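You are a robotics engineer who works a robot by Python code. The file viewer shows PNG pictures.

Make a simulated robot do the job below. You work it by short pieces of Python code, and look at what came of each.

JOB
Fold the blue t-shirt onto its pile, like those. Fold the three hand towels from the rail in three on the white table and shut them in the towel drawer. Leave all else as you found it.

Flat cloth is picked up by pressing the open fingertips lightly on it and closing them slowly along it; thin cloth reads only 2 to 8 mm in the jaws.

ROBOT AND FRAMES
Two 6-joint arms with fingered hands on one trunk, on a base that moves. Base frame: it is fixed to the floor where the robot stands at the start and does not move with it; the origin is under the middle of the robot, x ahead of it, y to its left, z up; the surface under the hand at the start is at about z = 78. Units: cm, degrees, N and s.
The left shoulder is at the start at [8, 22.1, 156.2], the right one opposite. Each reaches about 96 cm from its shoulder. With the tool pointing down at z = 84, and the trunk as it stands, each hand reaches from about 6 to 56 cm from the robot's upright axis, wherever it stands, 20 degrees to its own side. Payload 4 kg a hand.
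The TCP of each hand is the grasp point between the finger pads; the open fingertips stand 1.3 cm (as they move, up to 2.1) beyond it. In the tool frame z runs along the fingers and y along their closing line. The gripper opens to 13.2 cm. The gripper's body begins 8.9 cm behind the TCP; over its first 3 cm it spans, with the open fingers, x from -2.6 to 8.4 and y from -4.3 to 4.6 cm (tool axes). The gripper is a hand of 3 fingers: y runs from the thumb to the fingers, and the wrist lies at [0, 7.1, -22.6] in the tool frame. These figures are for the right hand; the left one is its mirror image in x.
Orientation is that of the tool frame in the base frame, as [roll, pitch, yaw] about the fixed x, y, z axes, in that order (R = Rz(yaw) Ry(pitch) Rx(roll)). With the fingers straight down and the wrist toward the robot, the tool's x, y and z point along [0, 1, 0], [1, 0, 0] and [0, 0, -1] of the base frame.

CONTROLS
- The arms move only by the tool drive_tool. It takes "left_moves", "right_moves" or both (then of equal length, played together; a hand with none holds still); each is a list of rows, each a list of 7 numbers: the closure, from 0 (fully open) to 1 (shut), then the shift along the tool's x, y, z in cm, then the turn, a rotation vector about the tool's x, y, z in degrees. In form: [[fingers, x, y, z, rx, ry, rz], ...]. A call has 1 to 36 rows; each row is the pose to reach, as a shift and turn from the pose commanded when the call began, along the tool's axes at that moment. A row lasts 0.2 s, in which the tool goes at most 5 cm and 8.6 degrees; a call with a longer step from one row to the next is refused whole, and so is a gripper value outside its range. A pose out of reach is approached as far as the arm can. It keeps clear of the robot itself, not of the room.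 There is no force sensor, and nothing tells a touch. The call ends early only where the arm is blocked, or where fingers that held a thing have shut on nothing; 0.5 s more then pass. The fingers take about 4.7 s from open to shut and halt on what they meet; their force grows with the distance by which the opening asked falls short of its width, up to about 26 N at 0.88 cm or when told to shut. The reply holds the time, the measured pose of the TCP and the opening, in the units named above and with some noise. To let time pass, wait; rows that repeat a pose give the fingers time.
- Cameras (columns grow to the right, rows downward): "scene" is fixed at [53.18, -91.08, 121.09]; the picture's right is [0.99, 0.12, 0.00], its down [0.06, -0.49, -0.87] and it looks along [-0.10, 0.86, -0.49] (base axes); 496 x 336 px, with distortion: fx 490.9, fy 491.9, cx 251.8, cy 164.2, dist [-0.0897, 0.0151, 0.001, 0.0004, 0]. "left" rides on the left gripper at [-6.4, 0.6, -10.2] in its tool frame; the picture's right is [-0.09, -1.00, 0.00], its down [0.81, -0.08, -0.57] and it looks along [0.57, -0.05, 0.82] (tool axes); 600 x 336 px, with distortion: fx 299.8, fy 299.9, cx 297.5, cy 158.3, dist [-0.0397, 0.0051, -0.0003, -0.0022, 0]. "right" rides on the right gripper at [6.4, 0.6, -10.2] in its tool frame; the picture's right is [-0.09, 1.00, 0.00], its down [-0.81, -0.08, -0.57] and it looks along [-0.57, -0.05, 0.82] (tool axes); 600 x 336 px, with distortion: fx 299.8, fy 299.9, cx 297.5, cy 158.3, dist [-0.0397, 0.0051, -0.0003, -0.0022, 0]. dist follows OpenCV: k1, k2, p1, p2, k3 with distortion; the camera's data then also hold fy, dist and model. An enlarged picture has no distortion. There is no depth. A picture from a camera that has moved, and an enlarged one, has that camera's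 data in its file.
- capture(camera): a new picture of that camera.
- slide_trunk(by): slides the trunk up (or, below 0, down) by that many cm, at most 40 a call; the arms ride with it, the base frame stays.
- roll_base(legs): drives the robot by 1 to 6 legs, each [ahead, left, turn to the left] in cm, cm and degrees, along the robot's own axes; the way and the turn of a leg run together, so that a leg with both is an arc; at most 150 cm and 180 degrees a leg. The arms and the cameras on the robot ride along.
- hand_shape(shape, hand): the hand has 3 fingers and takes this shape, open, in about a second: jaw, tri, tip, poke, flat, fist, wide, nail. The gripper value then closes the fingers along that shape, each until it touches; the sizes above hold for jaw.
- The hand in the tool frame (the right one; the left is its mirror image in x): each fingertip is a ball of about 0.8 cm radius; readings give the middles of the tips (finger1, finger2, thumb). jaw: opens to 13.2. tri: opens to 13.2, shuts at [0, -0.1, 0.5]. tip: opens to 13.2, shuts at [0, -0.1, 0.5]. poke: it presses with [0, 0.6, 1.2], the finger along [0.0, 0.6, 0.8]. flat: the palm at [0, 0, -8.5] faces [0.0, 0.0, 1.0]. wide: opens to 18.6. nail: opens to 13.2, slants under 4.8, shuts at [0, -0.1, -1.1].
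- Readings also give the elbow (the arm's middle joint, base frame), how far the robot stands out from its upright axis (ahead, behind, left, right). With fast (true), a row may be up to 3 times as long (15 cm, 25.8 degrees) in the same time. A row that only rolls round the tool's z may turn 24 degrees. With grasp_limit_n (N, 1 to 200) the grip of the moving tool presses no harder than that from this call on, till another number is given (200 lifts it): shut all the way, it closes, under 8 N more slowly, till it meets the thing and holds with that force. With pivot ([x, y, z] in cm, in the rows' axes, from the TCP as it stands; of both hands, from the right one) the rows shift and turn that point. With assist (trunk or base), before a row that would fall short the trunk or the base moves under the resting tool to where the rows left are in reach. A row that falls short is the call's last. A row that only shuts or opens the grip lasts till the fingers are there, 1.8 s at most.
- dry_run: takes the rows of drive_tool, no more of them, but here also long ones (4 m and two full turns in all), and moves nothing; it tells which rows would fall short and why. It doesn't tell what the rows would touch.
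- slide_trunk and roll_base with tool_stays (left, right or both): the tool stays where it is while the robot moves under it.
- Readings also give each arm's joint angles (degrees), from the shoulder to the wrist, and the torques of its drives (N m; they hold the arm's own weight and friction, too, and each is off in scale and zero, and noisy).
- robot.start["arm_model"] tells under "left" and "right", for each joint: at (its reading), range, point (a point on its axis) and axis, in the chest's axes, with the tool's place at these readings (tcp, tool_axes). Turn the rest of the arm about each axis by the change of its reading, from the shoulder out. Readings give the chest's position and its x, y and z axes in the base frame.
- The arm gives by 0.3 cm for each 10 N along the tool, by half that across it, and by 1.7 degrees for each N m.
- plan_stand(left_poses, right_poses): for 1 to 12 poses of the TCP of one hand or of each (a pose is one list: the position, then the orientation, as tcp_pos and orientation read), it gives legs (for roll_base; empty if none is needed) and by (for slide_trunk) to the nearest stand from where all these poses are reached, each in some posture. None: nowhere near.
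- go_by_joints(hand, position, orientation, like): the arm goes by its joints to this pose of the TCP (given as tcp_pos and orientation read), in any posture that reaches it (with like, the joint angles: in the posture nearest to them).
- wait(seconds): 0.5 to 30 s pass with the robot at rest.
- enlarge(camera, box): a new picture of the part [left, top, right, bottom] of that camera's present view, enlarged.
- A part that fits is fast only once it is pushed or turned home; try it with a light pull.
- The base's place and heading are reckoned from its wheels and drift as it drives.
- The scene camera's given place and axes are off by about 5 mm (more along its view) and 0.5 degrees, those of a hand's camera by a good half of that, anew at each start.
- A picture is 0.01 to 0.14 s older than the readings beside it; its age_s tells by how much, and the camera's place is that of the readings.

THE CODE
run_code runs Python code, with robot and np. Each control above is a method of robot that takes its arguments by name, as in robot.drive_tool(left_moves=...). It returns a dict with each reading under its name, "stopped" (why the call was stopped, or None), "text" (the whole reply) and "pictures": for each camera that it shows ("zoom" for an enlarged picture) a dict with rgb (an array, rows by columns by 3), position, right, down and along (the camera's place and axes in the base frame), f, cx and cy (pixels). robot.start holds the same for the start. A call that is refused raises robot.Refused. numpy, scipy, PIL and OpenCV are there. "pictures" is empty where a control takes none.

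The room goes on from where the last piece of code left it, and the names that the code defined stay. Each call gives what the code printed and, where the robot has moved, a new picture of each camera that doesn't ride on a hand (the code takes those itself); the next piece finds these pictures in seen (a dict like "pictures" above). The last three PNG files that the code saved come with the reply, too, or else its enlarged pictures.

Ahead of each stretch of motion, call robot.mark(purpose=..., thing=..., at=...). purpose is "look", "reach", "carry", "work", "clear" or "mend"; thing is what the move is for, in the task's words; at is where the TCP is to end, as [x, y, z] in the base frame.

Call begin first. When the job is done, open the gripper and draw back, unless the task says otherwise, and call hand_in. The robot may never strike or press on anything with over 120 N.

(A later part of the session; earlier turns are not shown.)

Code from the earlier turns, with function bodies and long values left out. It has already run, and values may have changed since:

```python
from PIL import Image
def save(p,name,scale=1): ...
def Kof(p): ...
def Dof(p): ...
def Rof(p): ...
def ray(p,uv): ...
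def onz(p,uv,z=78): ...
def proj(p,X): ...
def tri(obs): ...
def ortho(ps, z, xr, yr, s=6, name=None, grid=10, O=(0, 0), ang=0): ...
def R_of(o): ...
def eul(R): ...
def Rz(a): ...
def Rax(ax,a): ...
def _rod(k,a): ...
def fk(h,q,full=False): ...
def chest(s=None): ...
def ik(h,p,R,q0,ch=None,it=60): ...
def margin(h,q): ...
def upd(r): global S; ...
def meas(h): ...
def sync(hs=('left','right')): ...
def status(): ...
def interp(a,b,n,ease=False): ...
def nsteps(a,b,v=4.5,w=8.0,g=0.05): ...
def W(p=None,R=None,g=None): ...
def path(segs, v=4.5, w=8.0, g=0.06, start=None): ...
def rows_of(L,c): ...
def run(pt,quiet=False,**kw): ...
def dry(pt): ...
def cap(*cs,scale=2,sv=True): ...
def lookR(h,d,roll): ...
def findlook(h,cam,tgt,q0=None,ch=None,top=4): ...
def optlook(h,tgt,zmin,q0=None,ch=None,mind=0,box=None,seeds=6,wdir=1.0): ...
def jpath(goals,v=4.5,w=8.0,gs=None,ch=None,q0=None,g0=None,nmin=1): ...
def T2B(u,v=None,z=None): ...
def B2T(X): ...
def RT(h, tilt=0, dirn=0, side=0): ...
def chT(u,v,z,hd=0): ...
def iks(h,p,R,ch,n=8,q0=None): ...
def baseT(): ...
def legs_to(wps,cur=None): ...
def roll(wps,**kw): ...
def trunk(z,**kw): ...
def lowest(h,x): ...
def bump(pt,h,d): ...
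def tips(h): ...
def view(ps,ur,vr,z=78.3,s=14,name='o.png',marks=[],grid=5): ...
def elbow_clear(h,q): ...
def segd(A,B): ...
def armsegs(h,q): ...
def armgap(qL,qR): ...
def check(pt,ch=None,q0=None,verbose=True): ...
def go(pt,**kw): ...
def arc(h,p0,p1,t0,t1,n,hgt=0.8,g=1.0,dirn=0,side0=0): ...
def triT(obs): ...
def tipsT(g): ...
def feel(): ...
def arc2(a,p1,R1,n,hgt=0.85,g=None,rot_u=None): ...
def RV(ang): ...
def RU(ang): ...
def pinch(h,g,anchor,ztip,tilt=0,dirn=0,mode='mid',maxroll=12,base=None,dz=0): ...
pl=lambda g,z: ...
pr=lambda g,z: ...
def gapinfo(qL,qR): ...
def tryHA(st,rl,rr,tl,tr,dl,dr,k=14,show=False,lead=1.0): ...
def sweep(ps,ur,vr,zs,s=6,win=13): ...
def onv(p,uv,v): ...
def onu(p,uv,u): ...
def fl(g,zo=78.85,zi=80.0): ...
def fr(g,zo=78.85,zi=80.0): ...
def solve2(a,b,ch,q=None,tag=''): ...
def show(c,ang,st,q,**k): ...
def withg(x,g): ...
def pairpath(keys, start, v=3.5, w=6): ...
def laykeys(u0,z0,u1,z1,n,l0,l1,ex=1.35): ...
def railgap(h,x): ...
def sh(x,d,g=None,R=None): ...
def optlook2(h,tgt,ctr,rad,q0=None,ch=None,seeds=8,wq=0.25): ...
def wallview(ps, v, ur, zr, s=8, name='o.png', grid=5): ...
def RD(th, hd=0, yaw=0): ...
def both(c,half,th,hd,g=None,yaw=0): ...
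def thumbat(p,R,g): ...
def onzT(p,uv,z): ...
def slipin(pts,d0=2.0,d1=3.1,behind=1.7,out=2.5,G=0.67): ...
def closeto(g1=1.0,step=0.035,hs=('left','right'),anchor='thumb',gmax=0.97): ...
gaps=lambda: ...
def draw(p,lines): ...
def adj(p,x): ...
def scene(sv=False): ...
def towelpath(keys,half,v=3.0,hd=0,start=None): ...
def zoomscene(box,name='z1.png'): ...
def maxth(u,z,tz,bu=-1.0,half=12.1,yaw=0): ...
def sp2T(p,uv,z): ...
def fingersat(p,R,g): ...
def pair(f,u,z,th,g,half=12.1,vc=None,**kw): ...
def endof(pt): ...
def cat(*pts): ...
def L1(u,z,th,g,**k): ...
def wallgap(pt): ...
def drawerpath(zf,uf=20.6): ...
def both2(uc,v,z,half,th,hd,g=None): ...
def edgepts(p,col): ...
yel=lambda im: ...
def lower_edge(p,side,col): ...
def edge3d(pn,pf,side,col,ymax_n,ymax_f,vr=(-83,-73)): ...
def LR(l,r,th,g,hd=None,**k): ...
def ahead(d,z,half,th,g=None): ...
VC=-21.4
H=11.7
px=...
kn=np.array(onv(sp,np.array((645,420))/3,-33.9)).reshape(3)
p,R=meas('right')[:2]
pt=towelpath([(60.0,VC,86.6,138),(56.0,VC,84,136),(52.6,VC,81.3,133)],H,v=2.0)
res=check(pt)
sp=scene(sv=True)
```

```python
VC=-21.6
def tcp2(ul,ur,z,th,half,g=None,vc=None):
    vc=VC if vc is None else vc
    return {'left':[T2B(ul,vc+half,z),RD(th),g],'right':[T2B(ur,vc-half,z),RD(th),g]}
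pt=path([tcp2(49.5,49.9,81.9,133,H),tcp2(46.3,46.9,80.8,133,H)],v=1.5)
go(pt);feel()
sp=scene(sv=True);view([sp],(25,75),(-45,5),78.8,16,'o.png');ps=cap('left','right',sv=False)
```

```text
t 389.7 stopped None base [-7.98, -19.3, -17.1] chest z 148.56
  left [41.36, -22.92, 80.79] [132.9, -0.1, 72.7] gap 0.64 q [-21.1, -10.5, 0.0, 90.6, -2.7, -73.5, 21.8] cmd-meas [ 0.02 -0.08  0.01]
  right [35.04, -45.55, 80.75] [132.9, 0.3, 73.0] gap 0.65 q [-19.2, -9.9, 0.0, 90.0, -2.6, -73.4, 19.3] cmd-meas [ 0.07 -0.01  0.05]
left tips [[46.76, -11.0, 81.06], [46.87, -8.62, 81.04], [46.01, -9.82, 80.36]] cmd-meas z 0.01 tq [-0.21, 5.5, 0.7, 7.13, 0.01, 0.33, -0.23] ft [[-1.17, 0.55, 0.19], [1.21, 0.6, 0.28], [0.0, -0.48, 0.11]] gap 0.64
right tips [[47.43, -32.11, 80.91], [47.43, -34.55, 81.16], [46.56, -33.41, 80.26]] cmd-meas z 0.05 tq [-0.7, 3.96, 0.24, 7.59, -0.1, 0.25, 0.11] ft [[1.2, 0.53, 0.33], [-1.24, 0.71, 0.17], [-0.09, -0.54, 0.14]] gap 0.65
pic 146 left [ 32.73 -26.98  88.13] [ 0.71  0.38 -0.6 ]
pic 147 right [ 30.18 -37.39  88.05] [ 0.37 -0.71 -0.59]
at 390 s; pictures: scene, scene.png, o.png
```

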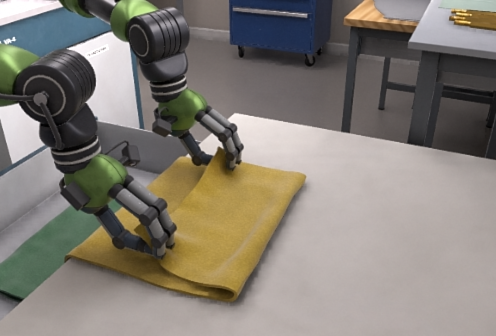

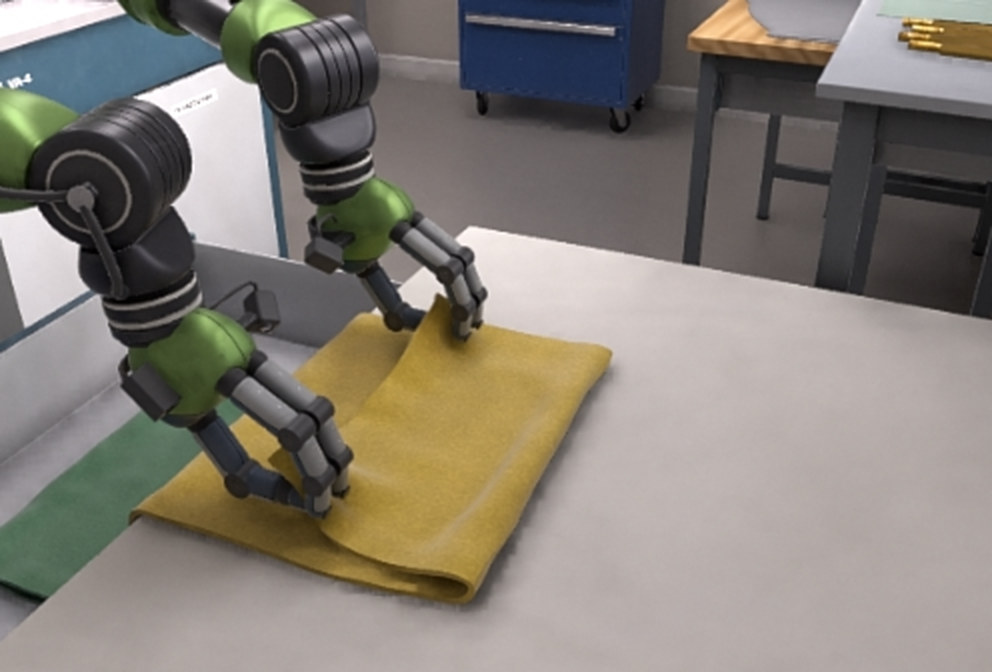

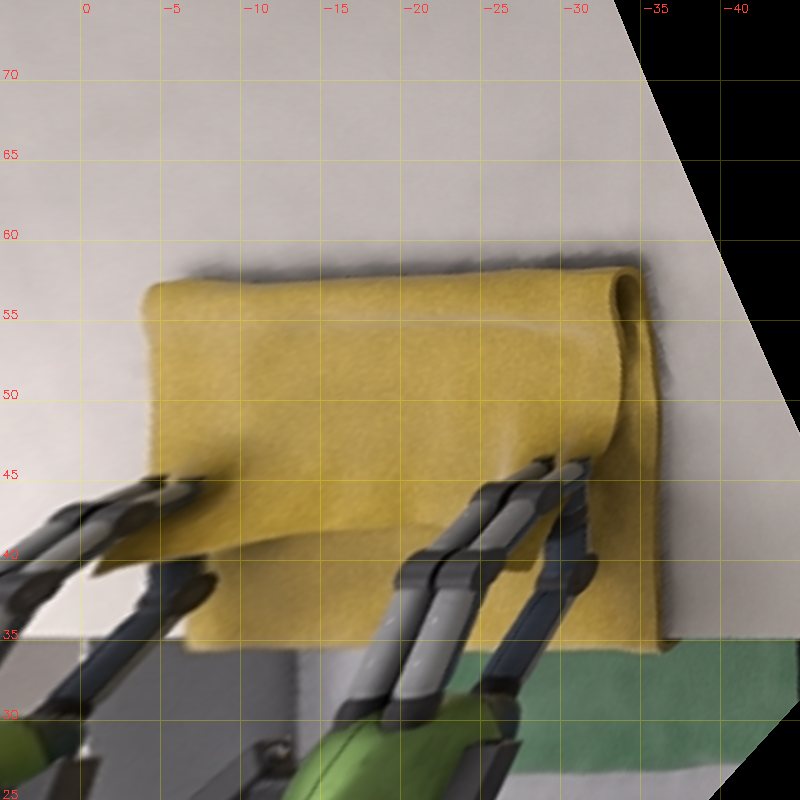

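```python
VC=-22.0
robot.mark(purpose='clear',thing='yellow hand towel',at=T2B(41,VC,83).tolist())
pt=path([tcp2(46.3,46.9,80.7,133,H)])
p2=path([pair(thumbat,(45.9,46.5),79.9,133,0.76,half=H),pair(thumbat,(39.8,40.3),80.2,133,0.62,half=H,v=2.0)],start=endof(pt))
go(cat(pt,p2),quiet=True)
VC=-21.5
robot.mark(purpose='reach',thing='yellow hand towel',at=T2B(34,VC,76).tolist())
pt=path([pair(thumbat,31.8,80.3,126,0.48,half=12,v=3.5),pair(thumbat,30.3,77.5,122,0.36,half=12,v=3),pair(thumbat,30.6,71.5,122,0.16,half=12,v=2.5)])
res=check(pt)
go(pt);feel();ps=cap('left','right');sp=scene();view([sp],(25,75),(-45,5),78.8,16,'o.png')
```

```text
left rows 9 err 0.02 margin 35 maxstep 6 column 15.6 lowest joint z 95 end q [-42. -26.   0.  91. -15. -52.  50.] bad []
right rows 9 err 0.02 margin 34 maxstep 7 column 14.6 lowest joint z 95 end q [-38. -27.   0.  91. -14. -50.  45.] bad []
arm gap 5.8
t 395.0 stopped None base [-7.98, -19.3, -17.1] chest z 148.56
  left [29.41, -18.82, 77.07] [121.9, -0.2, 72.7] gap 11.18 q [-42.0, -26.7, 0.0, 90.8, -15.6, -51.6, 50.5] cmd-meas [ 0.03 -0.11  0.07]
  right [22.41, -41.88, 77.05] [121.9, 0.0, 72.7] gap 11.02 q [-39.1, -27.1, 0.0, 91.0, -14.7, -50.6, 47.0] cmd-meas [ 0.01 -0.01  0.09]
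left tips [[37.41, -10.58, 82.3], [37.44, -8.22, 82.1], [30.72, -9.28, 71.42]] cmd-meas z 0.07 tq [0.79, 0.34, 0.67, 6.01, -0.18, 0.6, -0.33] ft [[-1.14, 6.45, 0.45], [1.22, 6.28, 0.57], [0.08, -6.33, 0.52]] gap 11.18
right tips [[37.37, -32.34, 82.18], [37.4, -34.61, 82.11], [30.64, -33.46, 71.29]] cmd-meas z 0.09 tq [-0.36, -1.5, 0.26, 5.94, -0.32, 0.39, 0.1] ft [[1.18, 6.3, 0.42], [-1.09, 6.27, 0.49], [0.02, -6.49, 0.47]] gap 11.02
pic 148 left [ 19.56 -22.52  82.91] [ 0.81  0.35 -0.48]
pic 149 right [ 16.37 -33.32  82.87] [ 0.46 -0.75 -0.48]
at 395 s; pictures: scene, left.png, right.png, o.png
```

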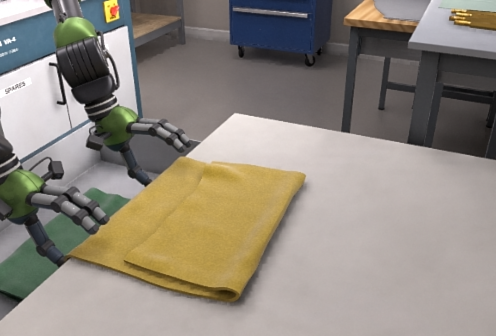

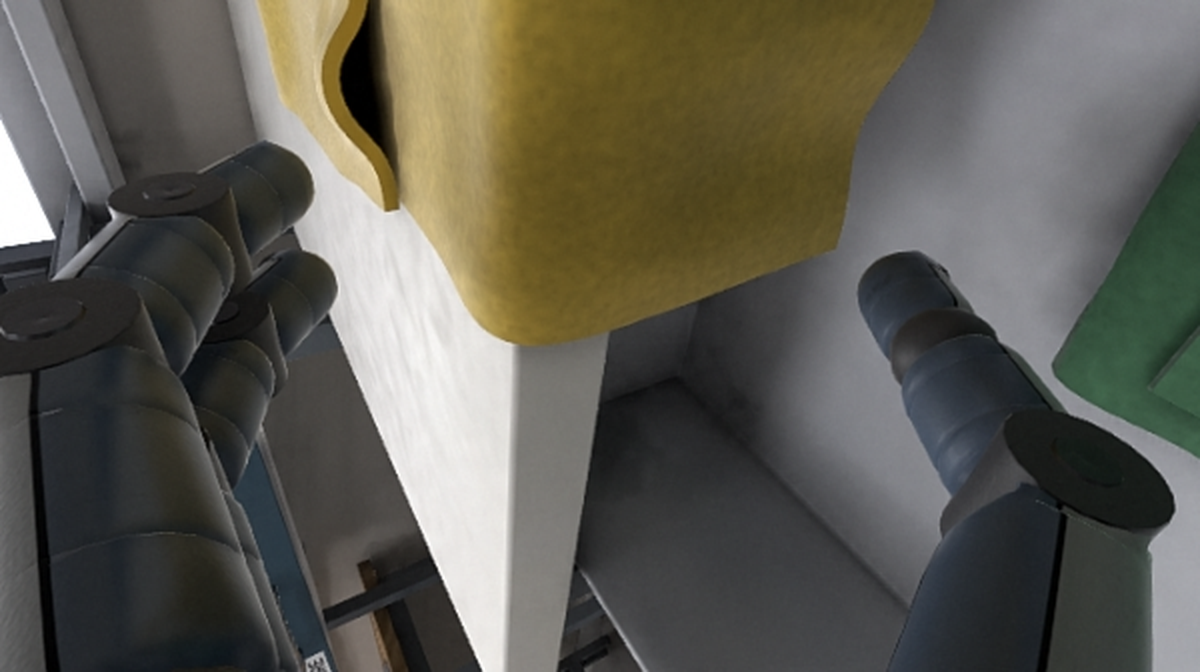

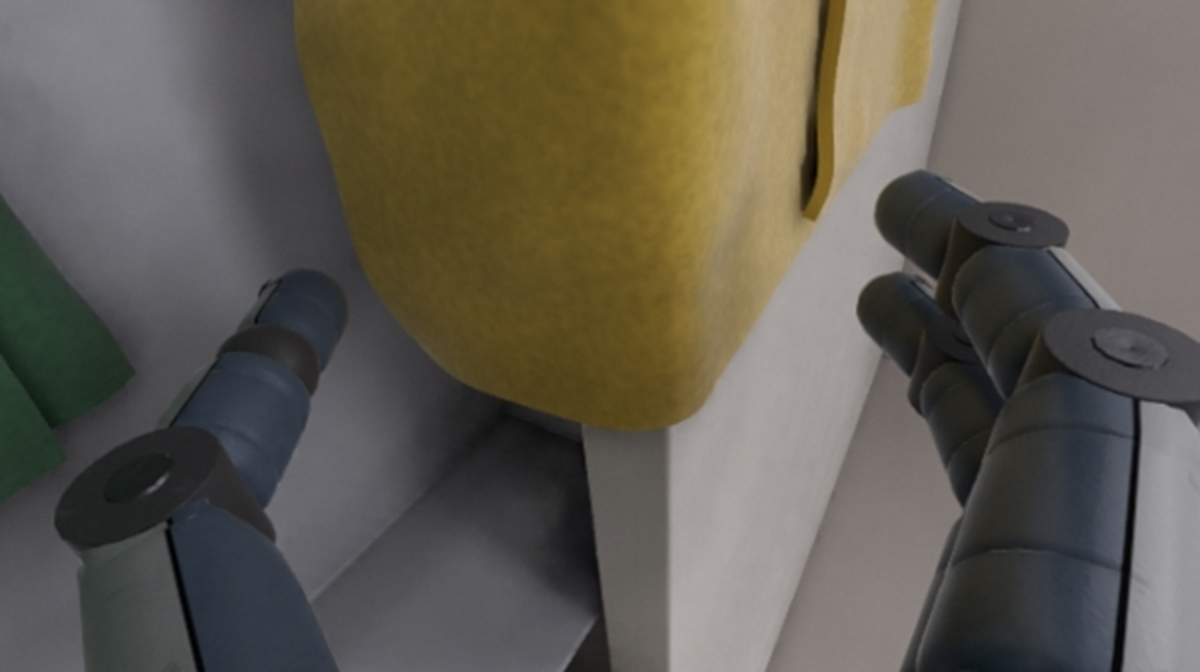

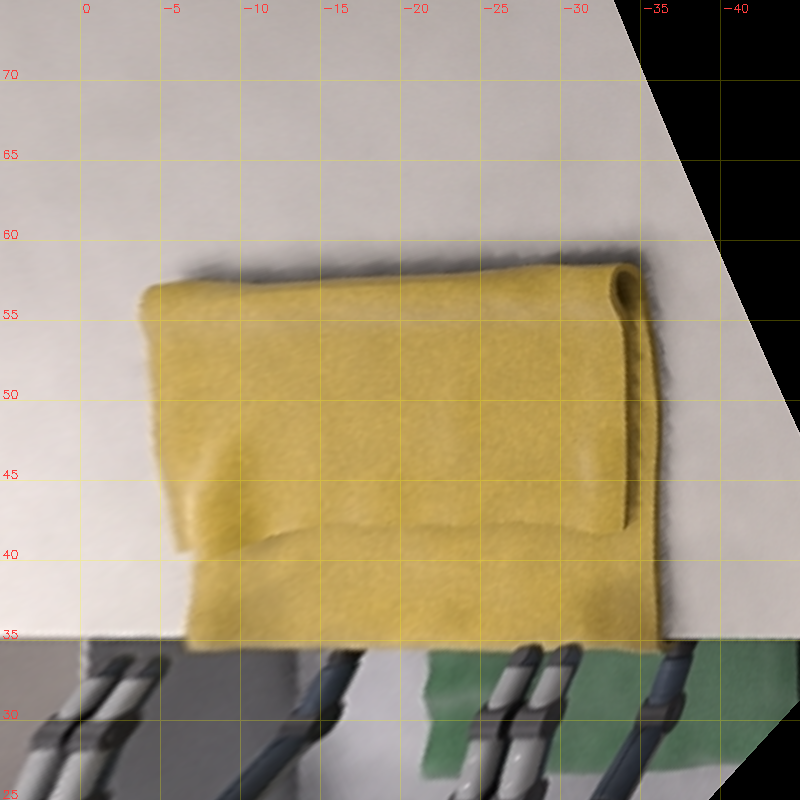

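```python
pA=ps
for uv in [(836,248),(850,170),(865,115),(932,15),(700,298),(610,328)]:
    print('L',uv,[np.round(onu(ps[0],np.array(uv)/2,u),1).reshape(3).tolist() for u in (33,34,35,36)])
for uv in [(582,422),(470,385),(410,335),(365,275),(335,180),(298,40)]:
    print('R',uv,[np.round(onu(ps[1],np.array(uv)/2,u),1).reshape(3).tolist() for u in (33,34,35,36)])
print('edge',sp2T(ps[0],(513,350),78),sp2T(ps[1],(667,435),78),'green',sp2T(ps[0],(1055,370),65.6),sp2T(ps[1],(133,373),65.6))
z2=robot.enlarge(camera='right',box=[120,60,360,240])['pictures']['zoom'];save(z2,'z2.png',2)
```

```text
L (836, 248) [[33.0, -9.2, 70.2], [34.0, -8.4, 68.6], [35.0, -7.5, 67.0], [36.0, -6.7, 65.3]]
L (850, 170) [[33.0, -11.3, 70.8], [34.0, -10.8, 69.2], [35.0, -10.2, 67.6], [36.0, -9.6, 66.0]]
L (865, 115) [[33.0, -12.6, 70.9], [34.0, -12.2, 69.3], [35.0, -11.8, 67.8], [36.0, -11.4, 66.2]]
L (932, 15) [[33.0, -14.6, 69.7], [34.0, -14.5, 68.0], [35.0, -14.3, 66.2], [36.0, -14.1, 64.5]]
L (700, 298) [[33.0, -8.9, 74.7], [34.0, -8.0, 73.6], [35.0, -7.1, 72.6], [36.0, -6.2, 71.5]]
L (610, 328) [[33.0, -8.8, 77.0], [34.0, -7.9, 76.3], [35.0, -7.0, 75.5], [36.0, -6.1, 74.7]]
R (582, 422) [[33.0, -36.9, 76.7], [34.0, -38.2, 75.9], [35.0, -39.4, 75.0], [36.0, -40.7, 74.2]]
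R (470, 385) [[33.0, -37.1, 73.2], [34.0, -38.4, 71.9], [35.0, -39.8, 70.6], [36.0, -41.1, 69.4]]
R (410, 335) [[33.0, -36.1, 71.4], [34.0, -37.3, 69.8], [35.0, -38.5, 68.3], [36.0, -39.6, 66.8]]
R (365, 275) [[33.0, -34.5, 70.3], [34.0, -35.5, 68.7], [35.0, -36.4, 67.0], [36.0, -37.4, 65.4]]
R (335, 180) [[33.0, -31.9, 70.5], [34.0, -32.5, 68.9], [35.0, -33.1, 67.3], [36.0, -33.8, 65.6]]
R (298, 40) [[33.0, -28.8, 70.9], [34.0, -29.1, 69.4], [35.0, -29.3, 67.8], [36.0, -29.5, 66.2]]
edge [[35.4 -6.9 78. ]] [[ 34.6 -38.2  78. ]] green [[28.5 -6.9 65.6]] [[ 28.5 -36.   65.6]]
at 395 s; pictures: z2.png
```

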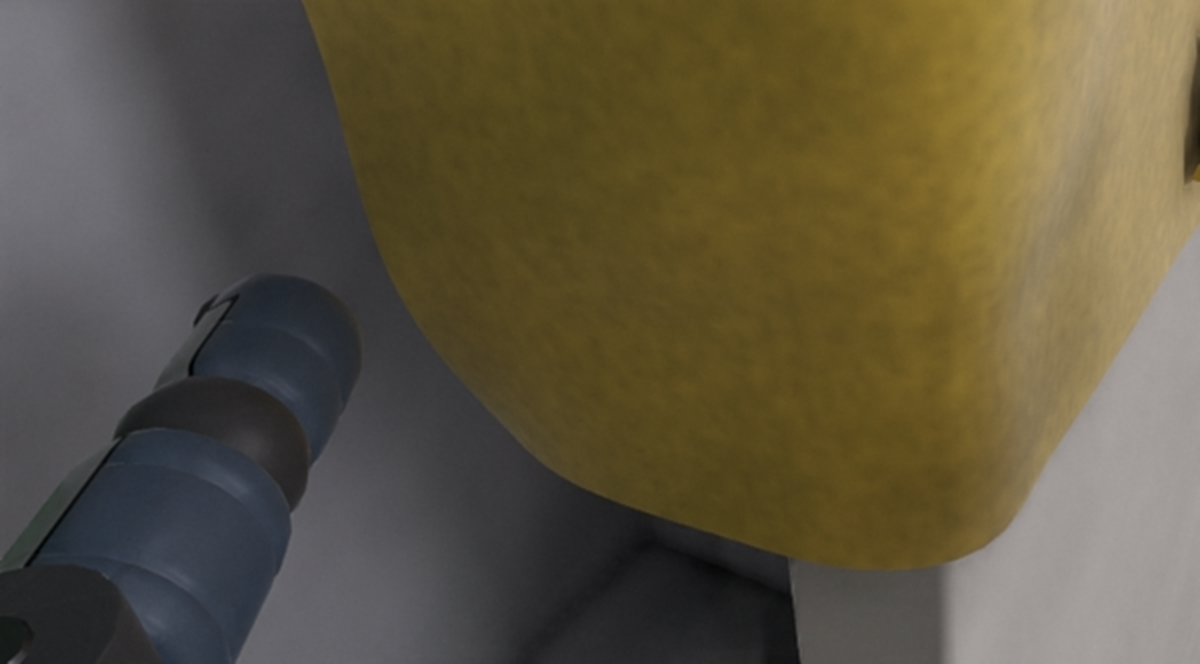

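```python
def LR0(l,r,th,g,**k): return LR(l,r,th,g,hd=0,**k)
pt=path([LR0((31.6,-10.5,68.8),(31.6,-33.7,68.8),122,0.05),LR0((32.4,-10.5,67.9),(32.4,-33.7,67.9),121,0.02,n=2)],v=1.5)
res=check(pt)
go(pt);feel();ps=cap('left','right')
```

```text
left rows 4 err 0.01 margin 42 maxstep 3 column 16.8 lowest joint z 92 end q [-40. -21.   0.  81. -17. -47.  50.] bad []
right rows 4 err 0.01 margin 41 maxstep 4 column 15.8 lowest joint z 92 end q [-33. -22.   0.  82. -14. -45.  42.] bad []
arm gap 5.4
t 396.3 stopped None base [-7.98, -19.3, -17.1] chest z 148.56
  left [31.25, -20.48, 74.26] [121.2, 0.0, 72.7] gap 12.9 q [-40.0, -21.2, 0.0, 81.5, -16.5, -46.9, 50.0] cmd-meas [-0.02 -0.05  0.13]
  right [24.39, -42.72, 74.27] [121.2, 0.3, 72.8] gap 12.84 q [-34.6, -22.6, 0.0, 82.5, -15.2, -45.3, 43.7] cmd-meas [0.06 0.01 0.12]
left tips [[40.04, -11.68, 80.28], [40.11, -9.26, 80.29], [32.37, -10.38, 67.76]] cmd-meas z 0.13 tq [0.73, 2.46, 0.39, 6.04, -0.12, 0.51, -0.24] ft [[-1.21, 7.31, 0.45], [1.21, 7.35, 0.5], [0.05, -7.38, 0.37]] gap 12.9
right tips [[39.94, -32.48, 80.2], [40.09, -34.84, 80.29], [32.36, -33.75, 67.77]] cmd-meas z 0.12 tq [-0.08, -0.1, 0.05, 5.7, -0.2, 0.38, 0.03] ft [[1.23, 7.21, 0.45], [-1.13, 7.36, 0.55], [-0.01, -7.35, 0.41]] gap 12.84
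pic 150 left [ 21.34 -24.15  80.03] [ 0.81  0.35 -0.47]
pic 151 right [ 18.29 -34.14  79.97] [ 0.47 -0.75 -0.47]
at 396 s; pictures: scene, left.png, right.png
```

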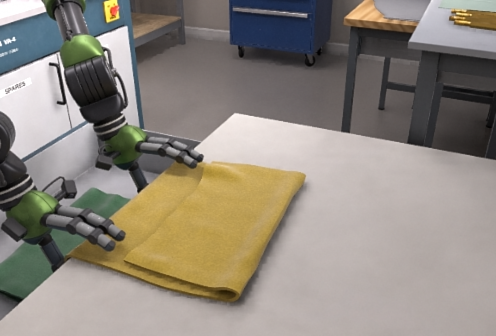

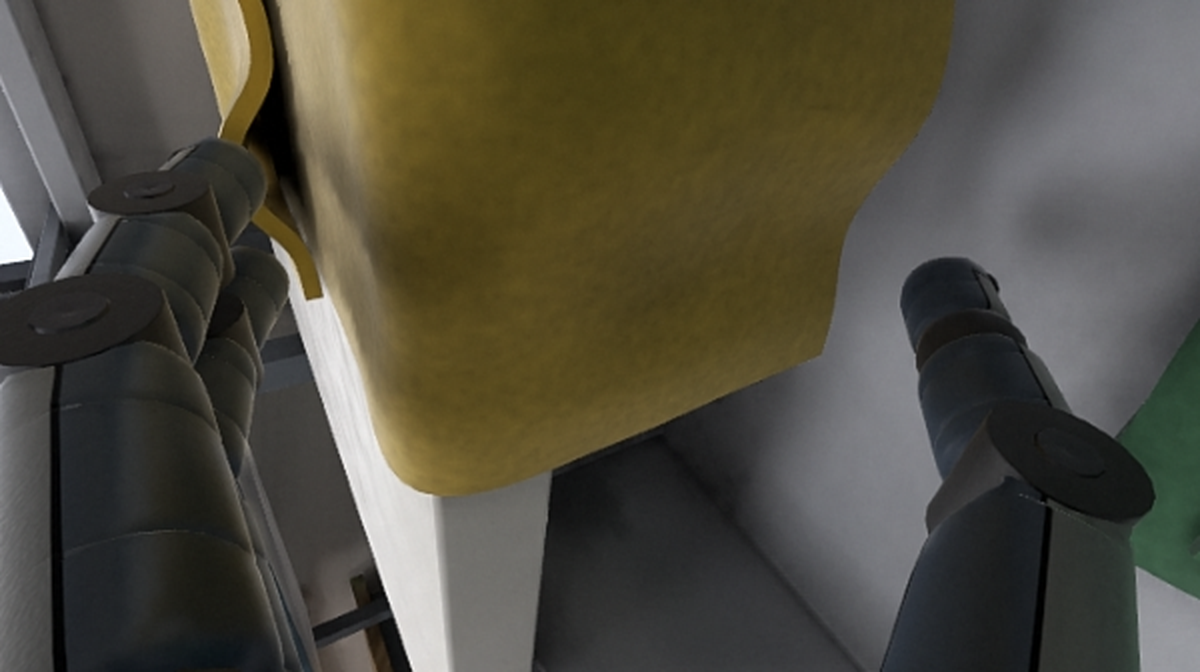

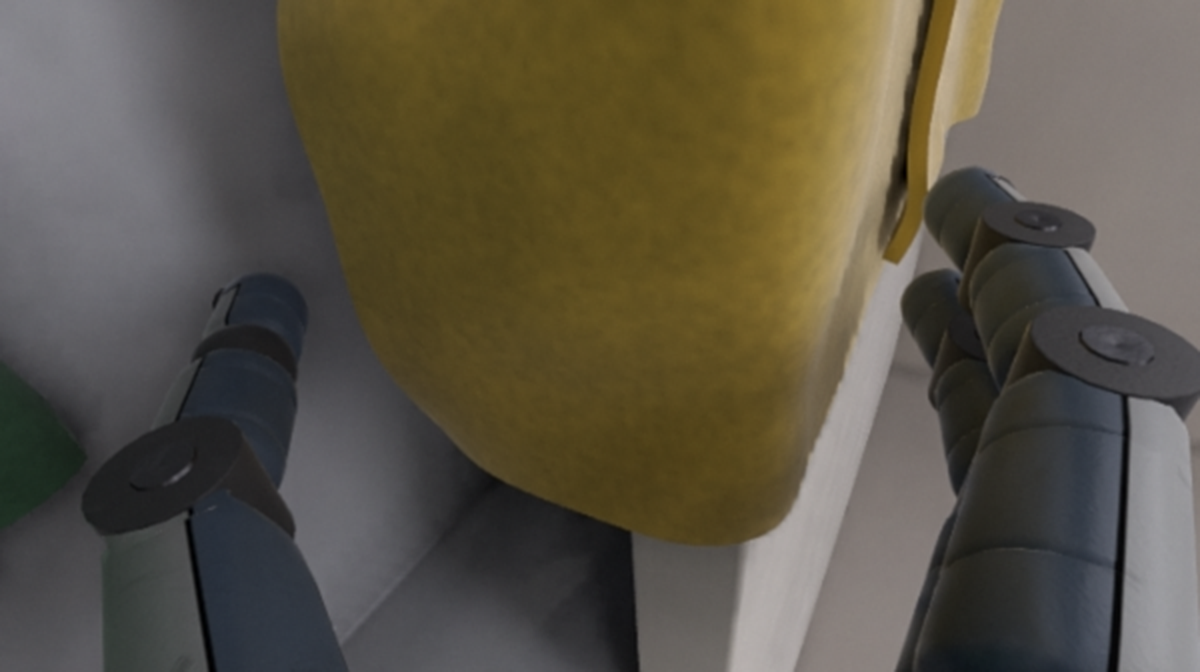

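```python
print(triT([(pA[0],(836/2,248/2)),(ps[0],(821/2,354/2))]))
print(triT([(pA[1],(470/2,385/2)),(ps[1],(485/2,468/2))]),triT([(pA[1],(372/2,288/2)),(ps[1],(385/2,368/2))]),triT([(pA[1],(298/2,40/2)),(ps[1],(280/2,45/2))]))
print(triT([(pA[0],(865/2,115/2)),(ps[0],(848/2,228/2))]))
print('inner corners',triT([(pA[0],(392/2,210/2)),(ps[0],(314/2,298/2))]),triT([(pA[1],(812/2,219/2)),(ps[1],(892/2,262/2))]))
print('table edge',[sp2T(p,uv,78) for p,uv in [(ps[0],(439,500)),(ps[0],(444,660)),(ps[1],(745,548)),(ps[1],(736,660))]],[sp2T(p,uv,75.4) for p,uv in [(ps[0],(550,475)),(ps[1],(632,535))]])
```

```text
(array([33.75, -8.58, 69.02]), array([0.01, 0.01]))
(array([ 33.91, -38.43,  71.85]), array([0.1, 0.1])) (array([ 32.25, -34.04,  71.77]), array([0.07, 0.07])) (array([ 38.17, -29.97,  62.8 ]), array([0.06, 0.06]))
(array([ 32.95, -12.64,  71.04]), array([0.04, 0.04]))
inner corners (array([41.77, -7.88, 78.85]), array([0.02, 0.02])) (array([ 42.8 , -35.92,  79.  ]), array([0., 0.]))
table edge [array([[34.9, -7.1, 78. ]]), array([[36.1,  1.5, 78. ]]), array([[ 34.8, -38.7,  78. ]]), array([[ 35.1, -44.3,  78. ]])] [array([[35.2, -6.2, 75.4]]), array([[ 34.5, -39.6,  75.4]])]
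at 396 s; pictures: none, as the robot has not moved
```

```python
vl,vr=-10.9,-34.1
pt=path([LR0((34.2,vl,67.5),(34.4,vr,67.5),113,0.02),LR0((36.2,vl,67.7),(37.0,vr,67.7),103,0.06),LR0((36.2,vl,70.3),(36.9,vr,70.3),92,0.25),LR0((35.2,vl,71.8),(35.6,vr,71.8),87,0.42),LR0((32.3,vl,72.7),(32.3,vr,72.7),86,0.55),LR0((29.6,vl,74.9),(29.6,vr,74.9),90,0.68)],v=1.3,w=6,g=0.05)
res=check(pt);wg=wallgap(pt);print(wg)
if res['gap']>2 and min(w[0] for w in wg)>1:
    go(pt);feel();ps=cap('left','right')
```

```text
left rows 18 err 0.01 margin 19 maxstep 13 column 14.7 lowest joint z 82 end q [-88. -20.   0.  64. -60. -62. 127.] bad []
right rows 18 err 0.02 margin 21 maxstep 15 column 14.9 lowest joint z 82 end q [-86. -24.   0.  66. -63. -59. 128.] bad []
arm gap 5.4
[(np.float64(3.9), 14, 2), (np.float64(3.2), 14, 2)]
t 400.6 stopped None base [-7.98, -19.3, -17.1] chest z 148.56
  left [24.74, -18.89, 77.71] [90.1, -0.2, 72.8] gap 4.03 q [-89.6, -19.8, 0.0, 64.0, -59.6, -62.5, 127.9] cmd-meas [ 0.03 -0.08  0.17]
  right [17.98, -41.17, 77.75] [89.7, 0.3, 72.8] gap 3.97 q [-88.4, -23.1, 0.0, 65.3, -61.8, -60.9, 129.4] cmd-meas [0.   0.01 0.13]
left tips [[29.65, -12.03, 80.56], [29.76, -9.62, 80.49], [29.49, -10.9, 74.86]] cmd-meas z 0.17 tq [-0.49, 0.14, 0.83, 4.03, -0.33, -0.47, -0.21] ft [[-1.19, 2.85, 0.47], [1.22, 2.78, 0.57], [-0.08, -2.85, 0.31]] gap 4.03
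right tips [[29.73, -32.88, 80.52], [29.75, -35.42, 80.59], [29.62, -34.15, 74.97]] cmd-meas z 0.13 tq [-1.08, -3.01, 0.01, 4.25, -0.51, -0.59, 0.14] ft [[1.22, 2.77, 0.51], [-1.32, 2.83, 0.54], [-0.02, -2.78, 0.37]] gap 3.97
pic 152 left [ 13.14 -22.04  78.29] [ 0.95  0.31 -0.05]
pic 153 right [ 10.15 -32.1   78.21] [ 0.61 -0.79 -0.05]
at 401 s; pictures: scene, left.png, right.png
```

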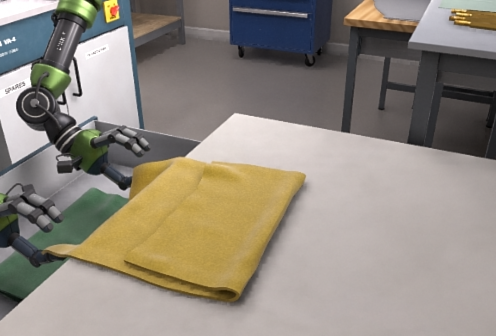

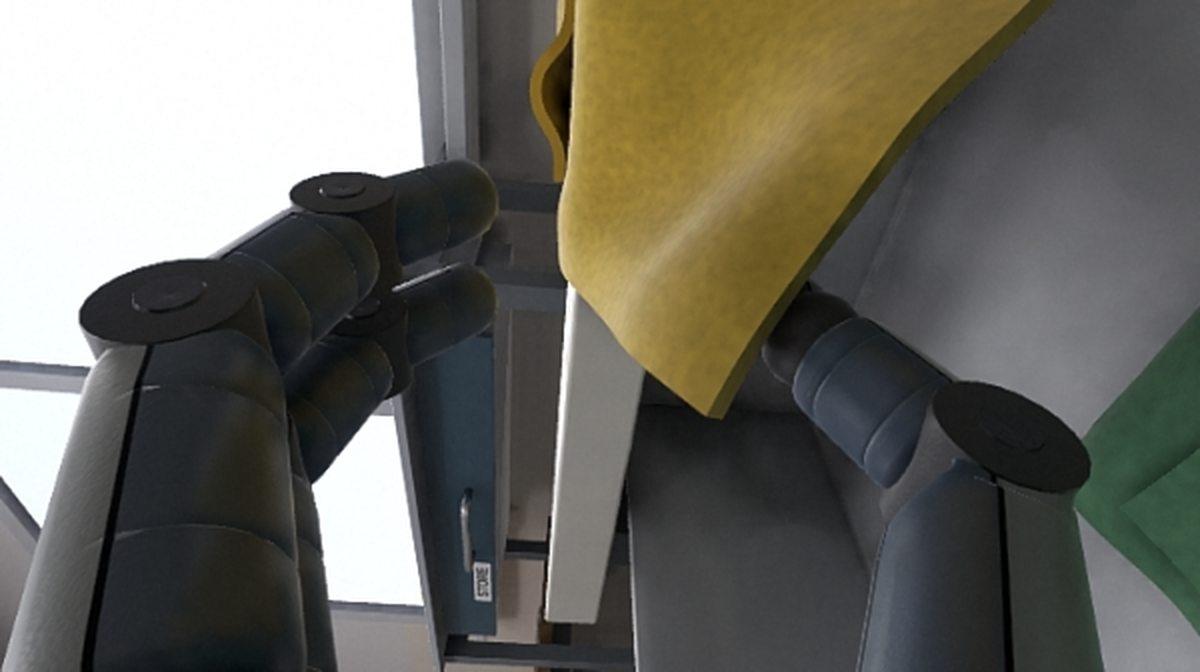

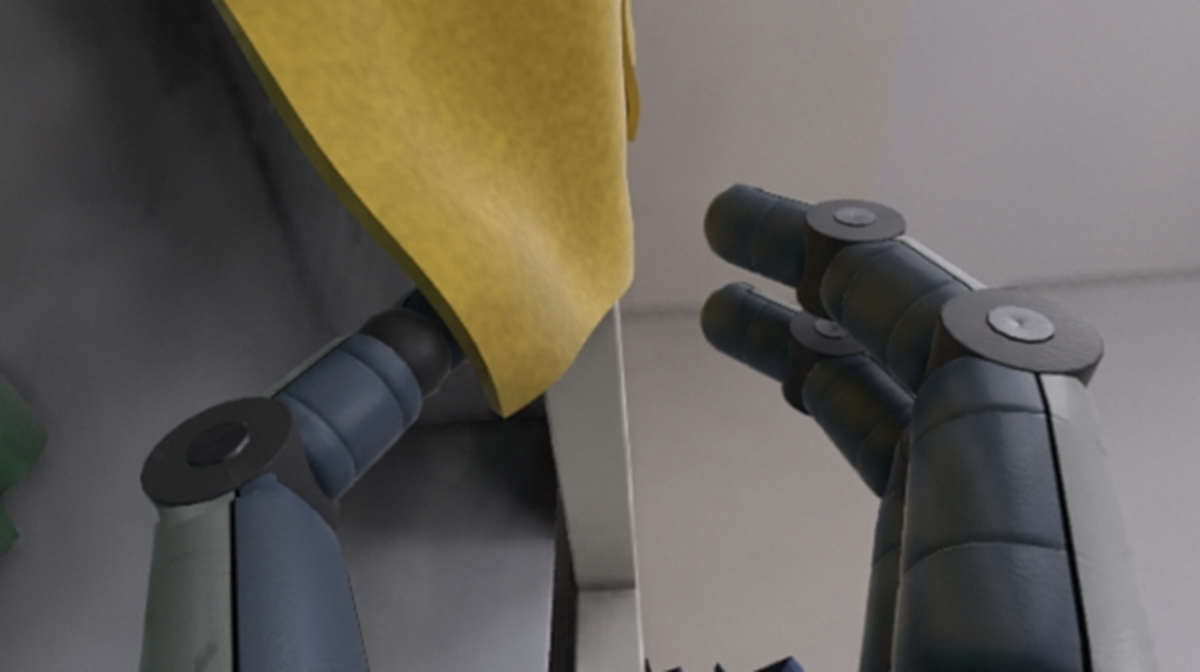

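```python
pt=path([LR0((30.4,vl,75.4),(30.4,vr,75.4),92,0.84),LR0((30.5,vl,75.8),(30.5,vr,75.8),97,1.0),LR0((30.5,vl,75.8),(30.5,vr,75.8),97,1.0,n=2)],g=0.035)
go(pt);feel();ps=cap('left','right');sp=scene();view([sp],(20,70),(-45,5),78.8,16,'o.png')
```

```text
t 403.8 stopped None base [-7.98, -19.3, -17.1] chest z 148.56
  left [25.74, -19.23, 76.58] [96.5, 0.1, 72.8] gap 0.0 q [-80.1, -21.6, 0.0, 68.6, -56.4, -54.6, 117.9] cmd-meas [-0.01 -0.03  0.12]
  right [18.98, -41.49, 76.64] [96.7, 0.1, 72.7] gap 0.0 q [-75.5, -25.1, 0.0, 70.6, -59.1, -50.7, 116.8] cmd-meas [-0.03  0.04  0.06]
left tips [[30.91, -12.02, 76.99], [30.92, -9.73, 76.87], [30.7, -10.8, 75.85]] cmd-meas z 0.12 tq [0.92, -0.41, -0.1, 4.74, -0.53, -0.27, -0.25] ft [[-1.15, 0.48, 0.63], [1.14, 0.37, 0.64], [0.07, -0.67, 0.54]] gap 0.0
right tips [[31.01, -32.92, 76.91], [30.9, -35.35, 76.96], [30.59, -34.09, 75.89]] cmd-meas z 0.06 tq [-0.21, -3.18, -0.12, 4.66, -0.48, -0.34, 0.13] ft [[1.21, 0.36, 0.69], [-1.22, 0.39, 0.58], [0.04, -0.71, 0.39]] gap 0.0
pic 154 left [ 14.27 -22.44  78.33] [ 0.94  0.31 -0.15]
pic 155 right [ 11.29 -32.46  78.36] [ 0.6  -0.79 -0.15]
at 404 s; pictures: scene, left.png, right.png, o.png
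```

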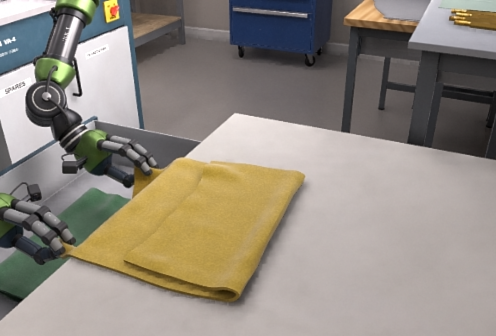

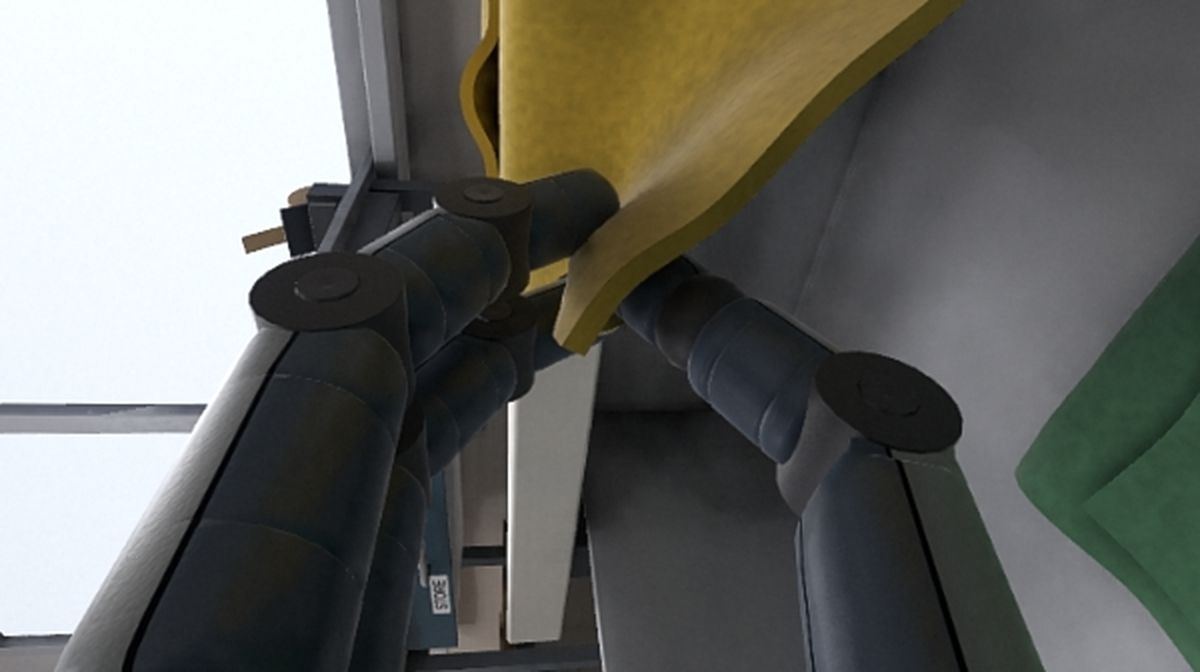

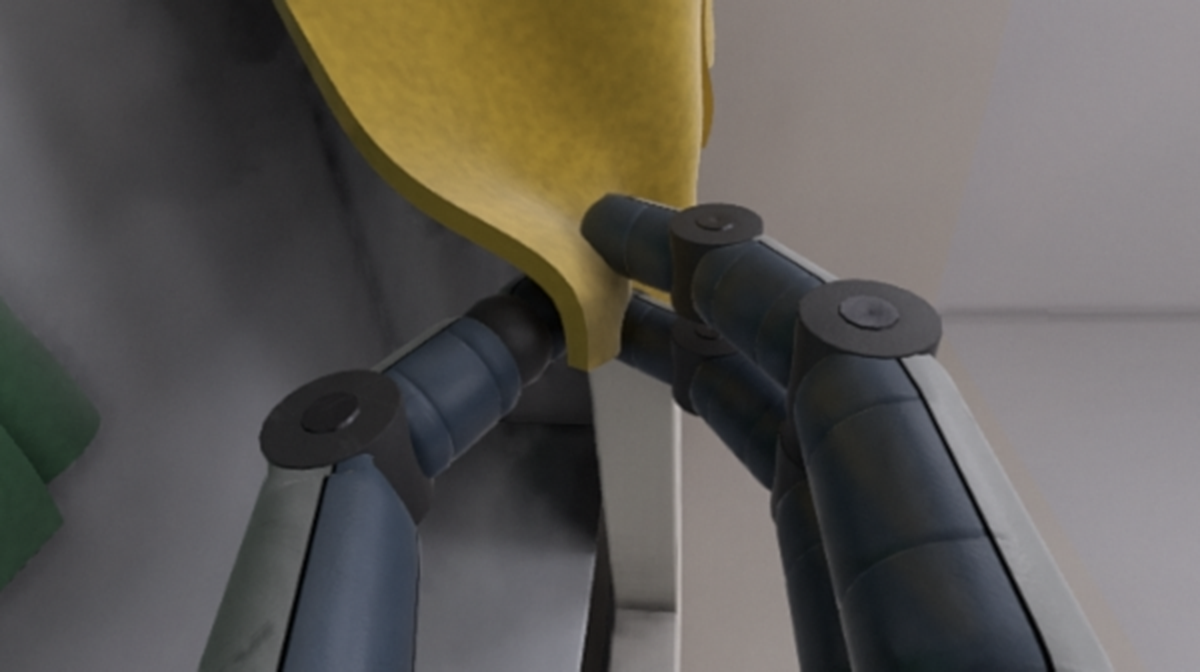

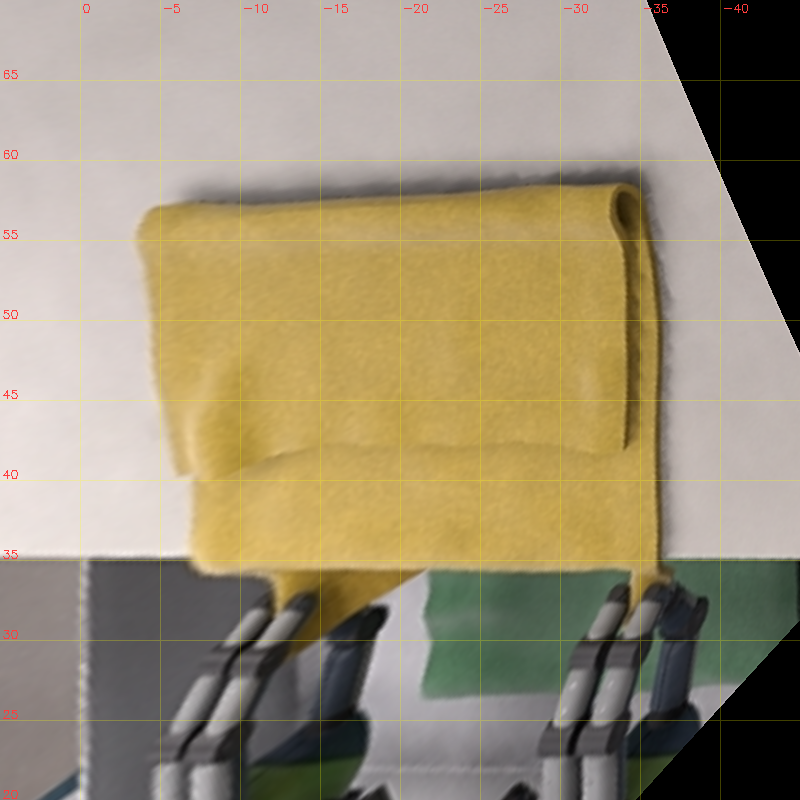

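```python
z=zoomscene([110,140,190,200]);z2=zoomscene([15,215,105,280],'z2.png')
```

```text
at 404 s; pictures: z1.png, z2.png
```

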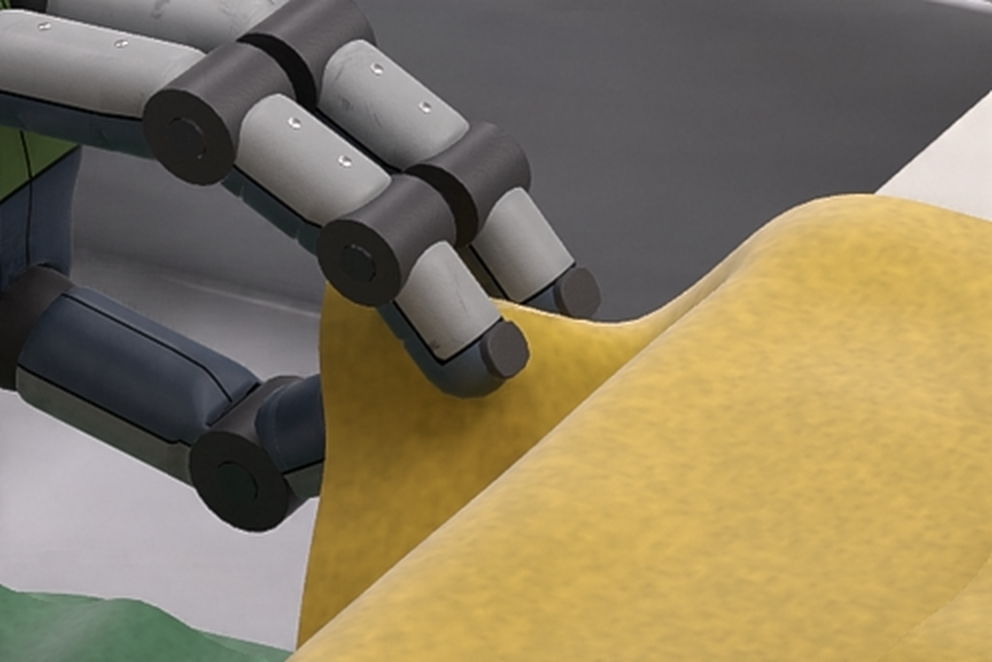

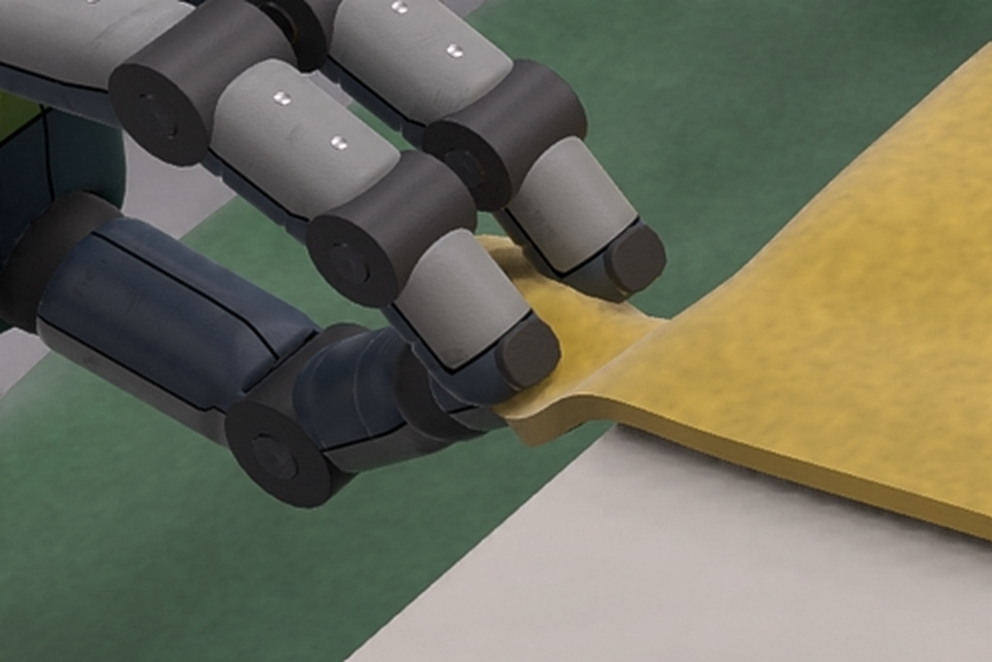

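```python
VC=-21.5;H2=12.75
keys=[(30.6,30.6,81,110,12.2,-22.1),(33,33.3,86,125,12.6,-21.8),(38,38.5,88.6,138,H2,VC),(43,43.8,89.2,146,H2,VC),(48.3,49.6,87.2,154,H2,VC),(51.6,53.3,84.2,162,H2,VC),(52.7,54.5,81.9,168,H2,VC)]
pt=path([tcp2(k[0],k[1],k[2],k[3],k[4],vc=k[5]) for k in keys],v=2.0,w=6)
res=check(pt)
robot.mark(purpose='work',thing='yellow hand towel',at=T2B(53.5,VC,81.9).tolist())
go(pt);feel()
ps=cap('left','right');z=zoomscene([100,130,350,336])
```

```text
left rows 21 err 0.01 margin 6 maxstep 15 column 14.7 lowest joint z 90 end q [ -11.   20.    0.   60.    6. -108.   12.] bad []
right rows 21 err 0.02 margin 6 maxstep 17 column 14.0 lowest joint z 89 end q [ -10.   24.    0.   54.    5. -106.   10.] bad []
arm gap 5.8
t 408.8 stopped None base [-7.98, -19.3, -17.1] chest z 148.56
  left [47.82, -23.76, 81.84] [167.8, 0.2, 72.9] gap 0.0 q [-11.2, 18.7, 0.0, 62.9, 5.8, -108.7, 12.0] cmd-meas [ 0.02 -0.02  0.06]
  right [42.16, -48.72, 81.86] [167.9, 0.4, 72.9] gap 0.0 q [-10.4, 22.7, 0.0, 57.0, 4.5, -107.0, 10.5] cmd-meas [-0.06  0.03  0.04]
left tips [[53.28, -9.89, 81.33], [53.18, -7.6, 81.29], [52.16, -8.72, 81.37]] cmd-meas z 0.06 tq [0.16, 16.02, 0.52, 6.6, 0.27, -0.13, -0.31] ft [[-1.15, 0.48, 0.63], [1.14, 0.37, 0.64], [0.02, -0.61, 0.35]] gap 0.0
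right tips [[55.06, -33.06, 81.25], [55.06, -35.49, 81.38], [54.09, -34.29, 81.37]] cmd-meas z 0.04 tq [-0.63, 14.73, 0.28, 6.45, 0.01, -0.29, 0.07] ft [[1.21, 0.36, 0.69], [-1.22, 0.39, 0.58], [-0.02, -0.56, 0.38]] gap 0.0
pic 156 left [ 44.44 -29.44  91.91] [ 0.28  0.51 -0.81]
pic 157 right [ 42.56 -42.13  91.84] [-0.06 -0.59 -0.81]
at 409 s; pictures: scene, left.png, right.png, z1.png
```

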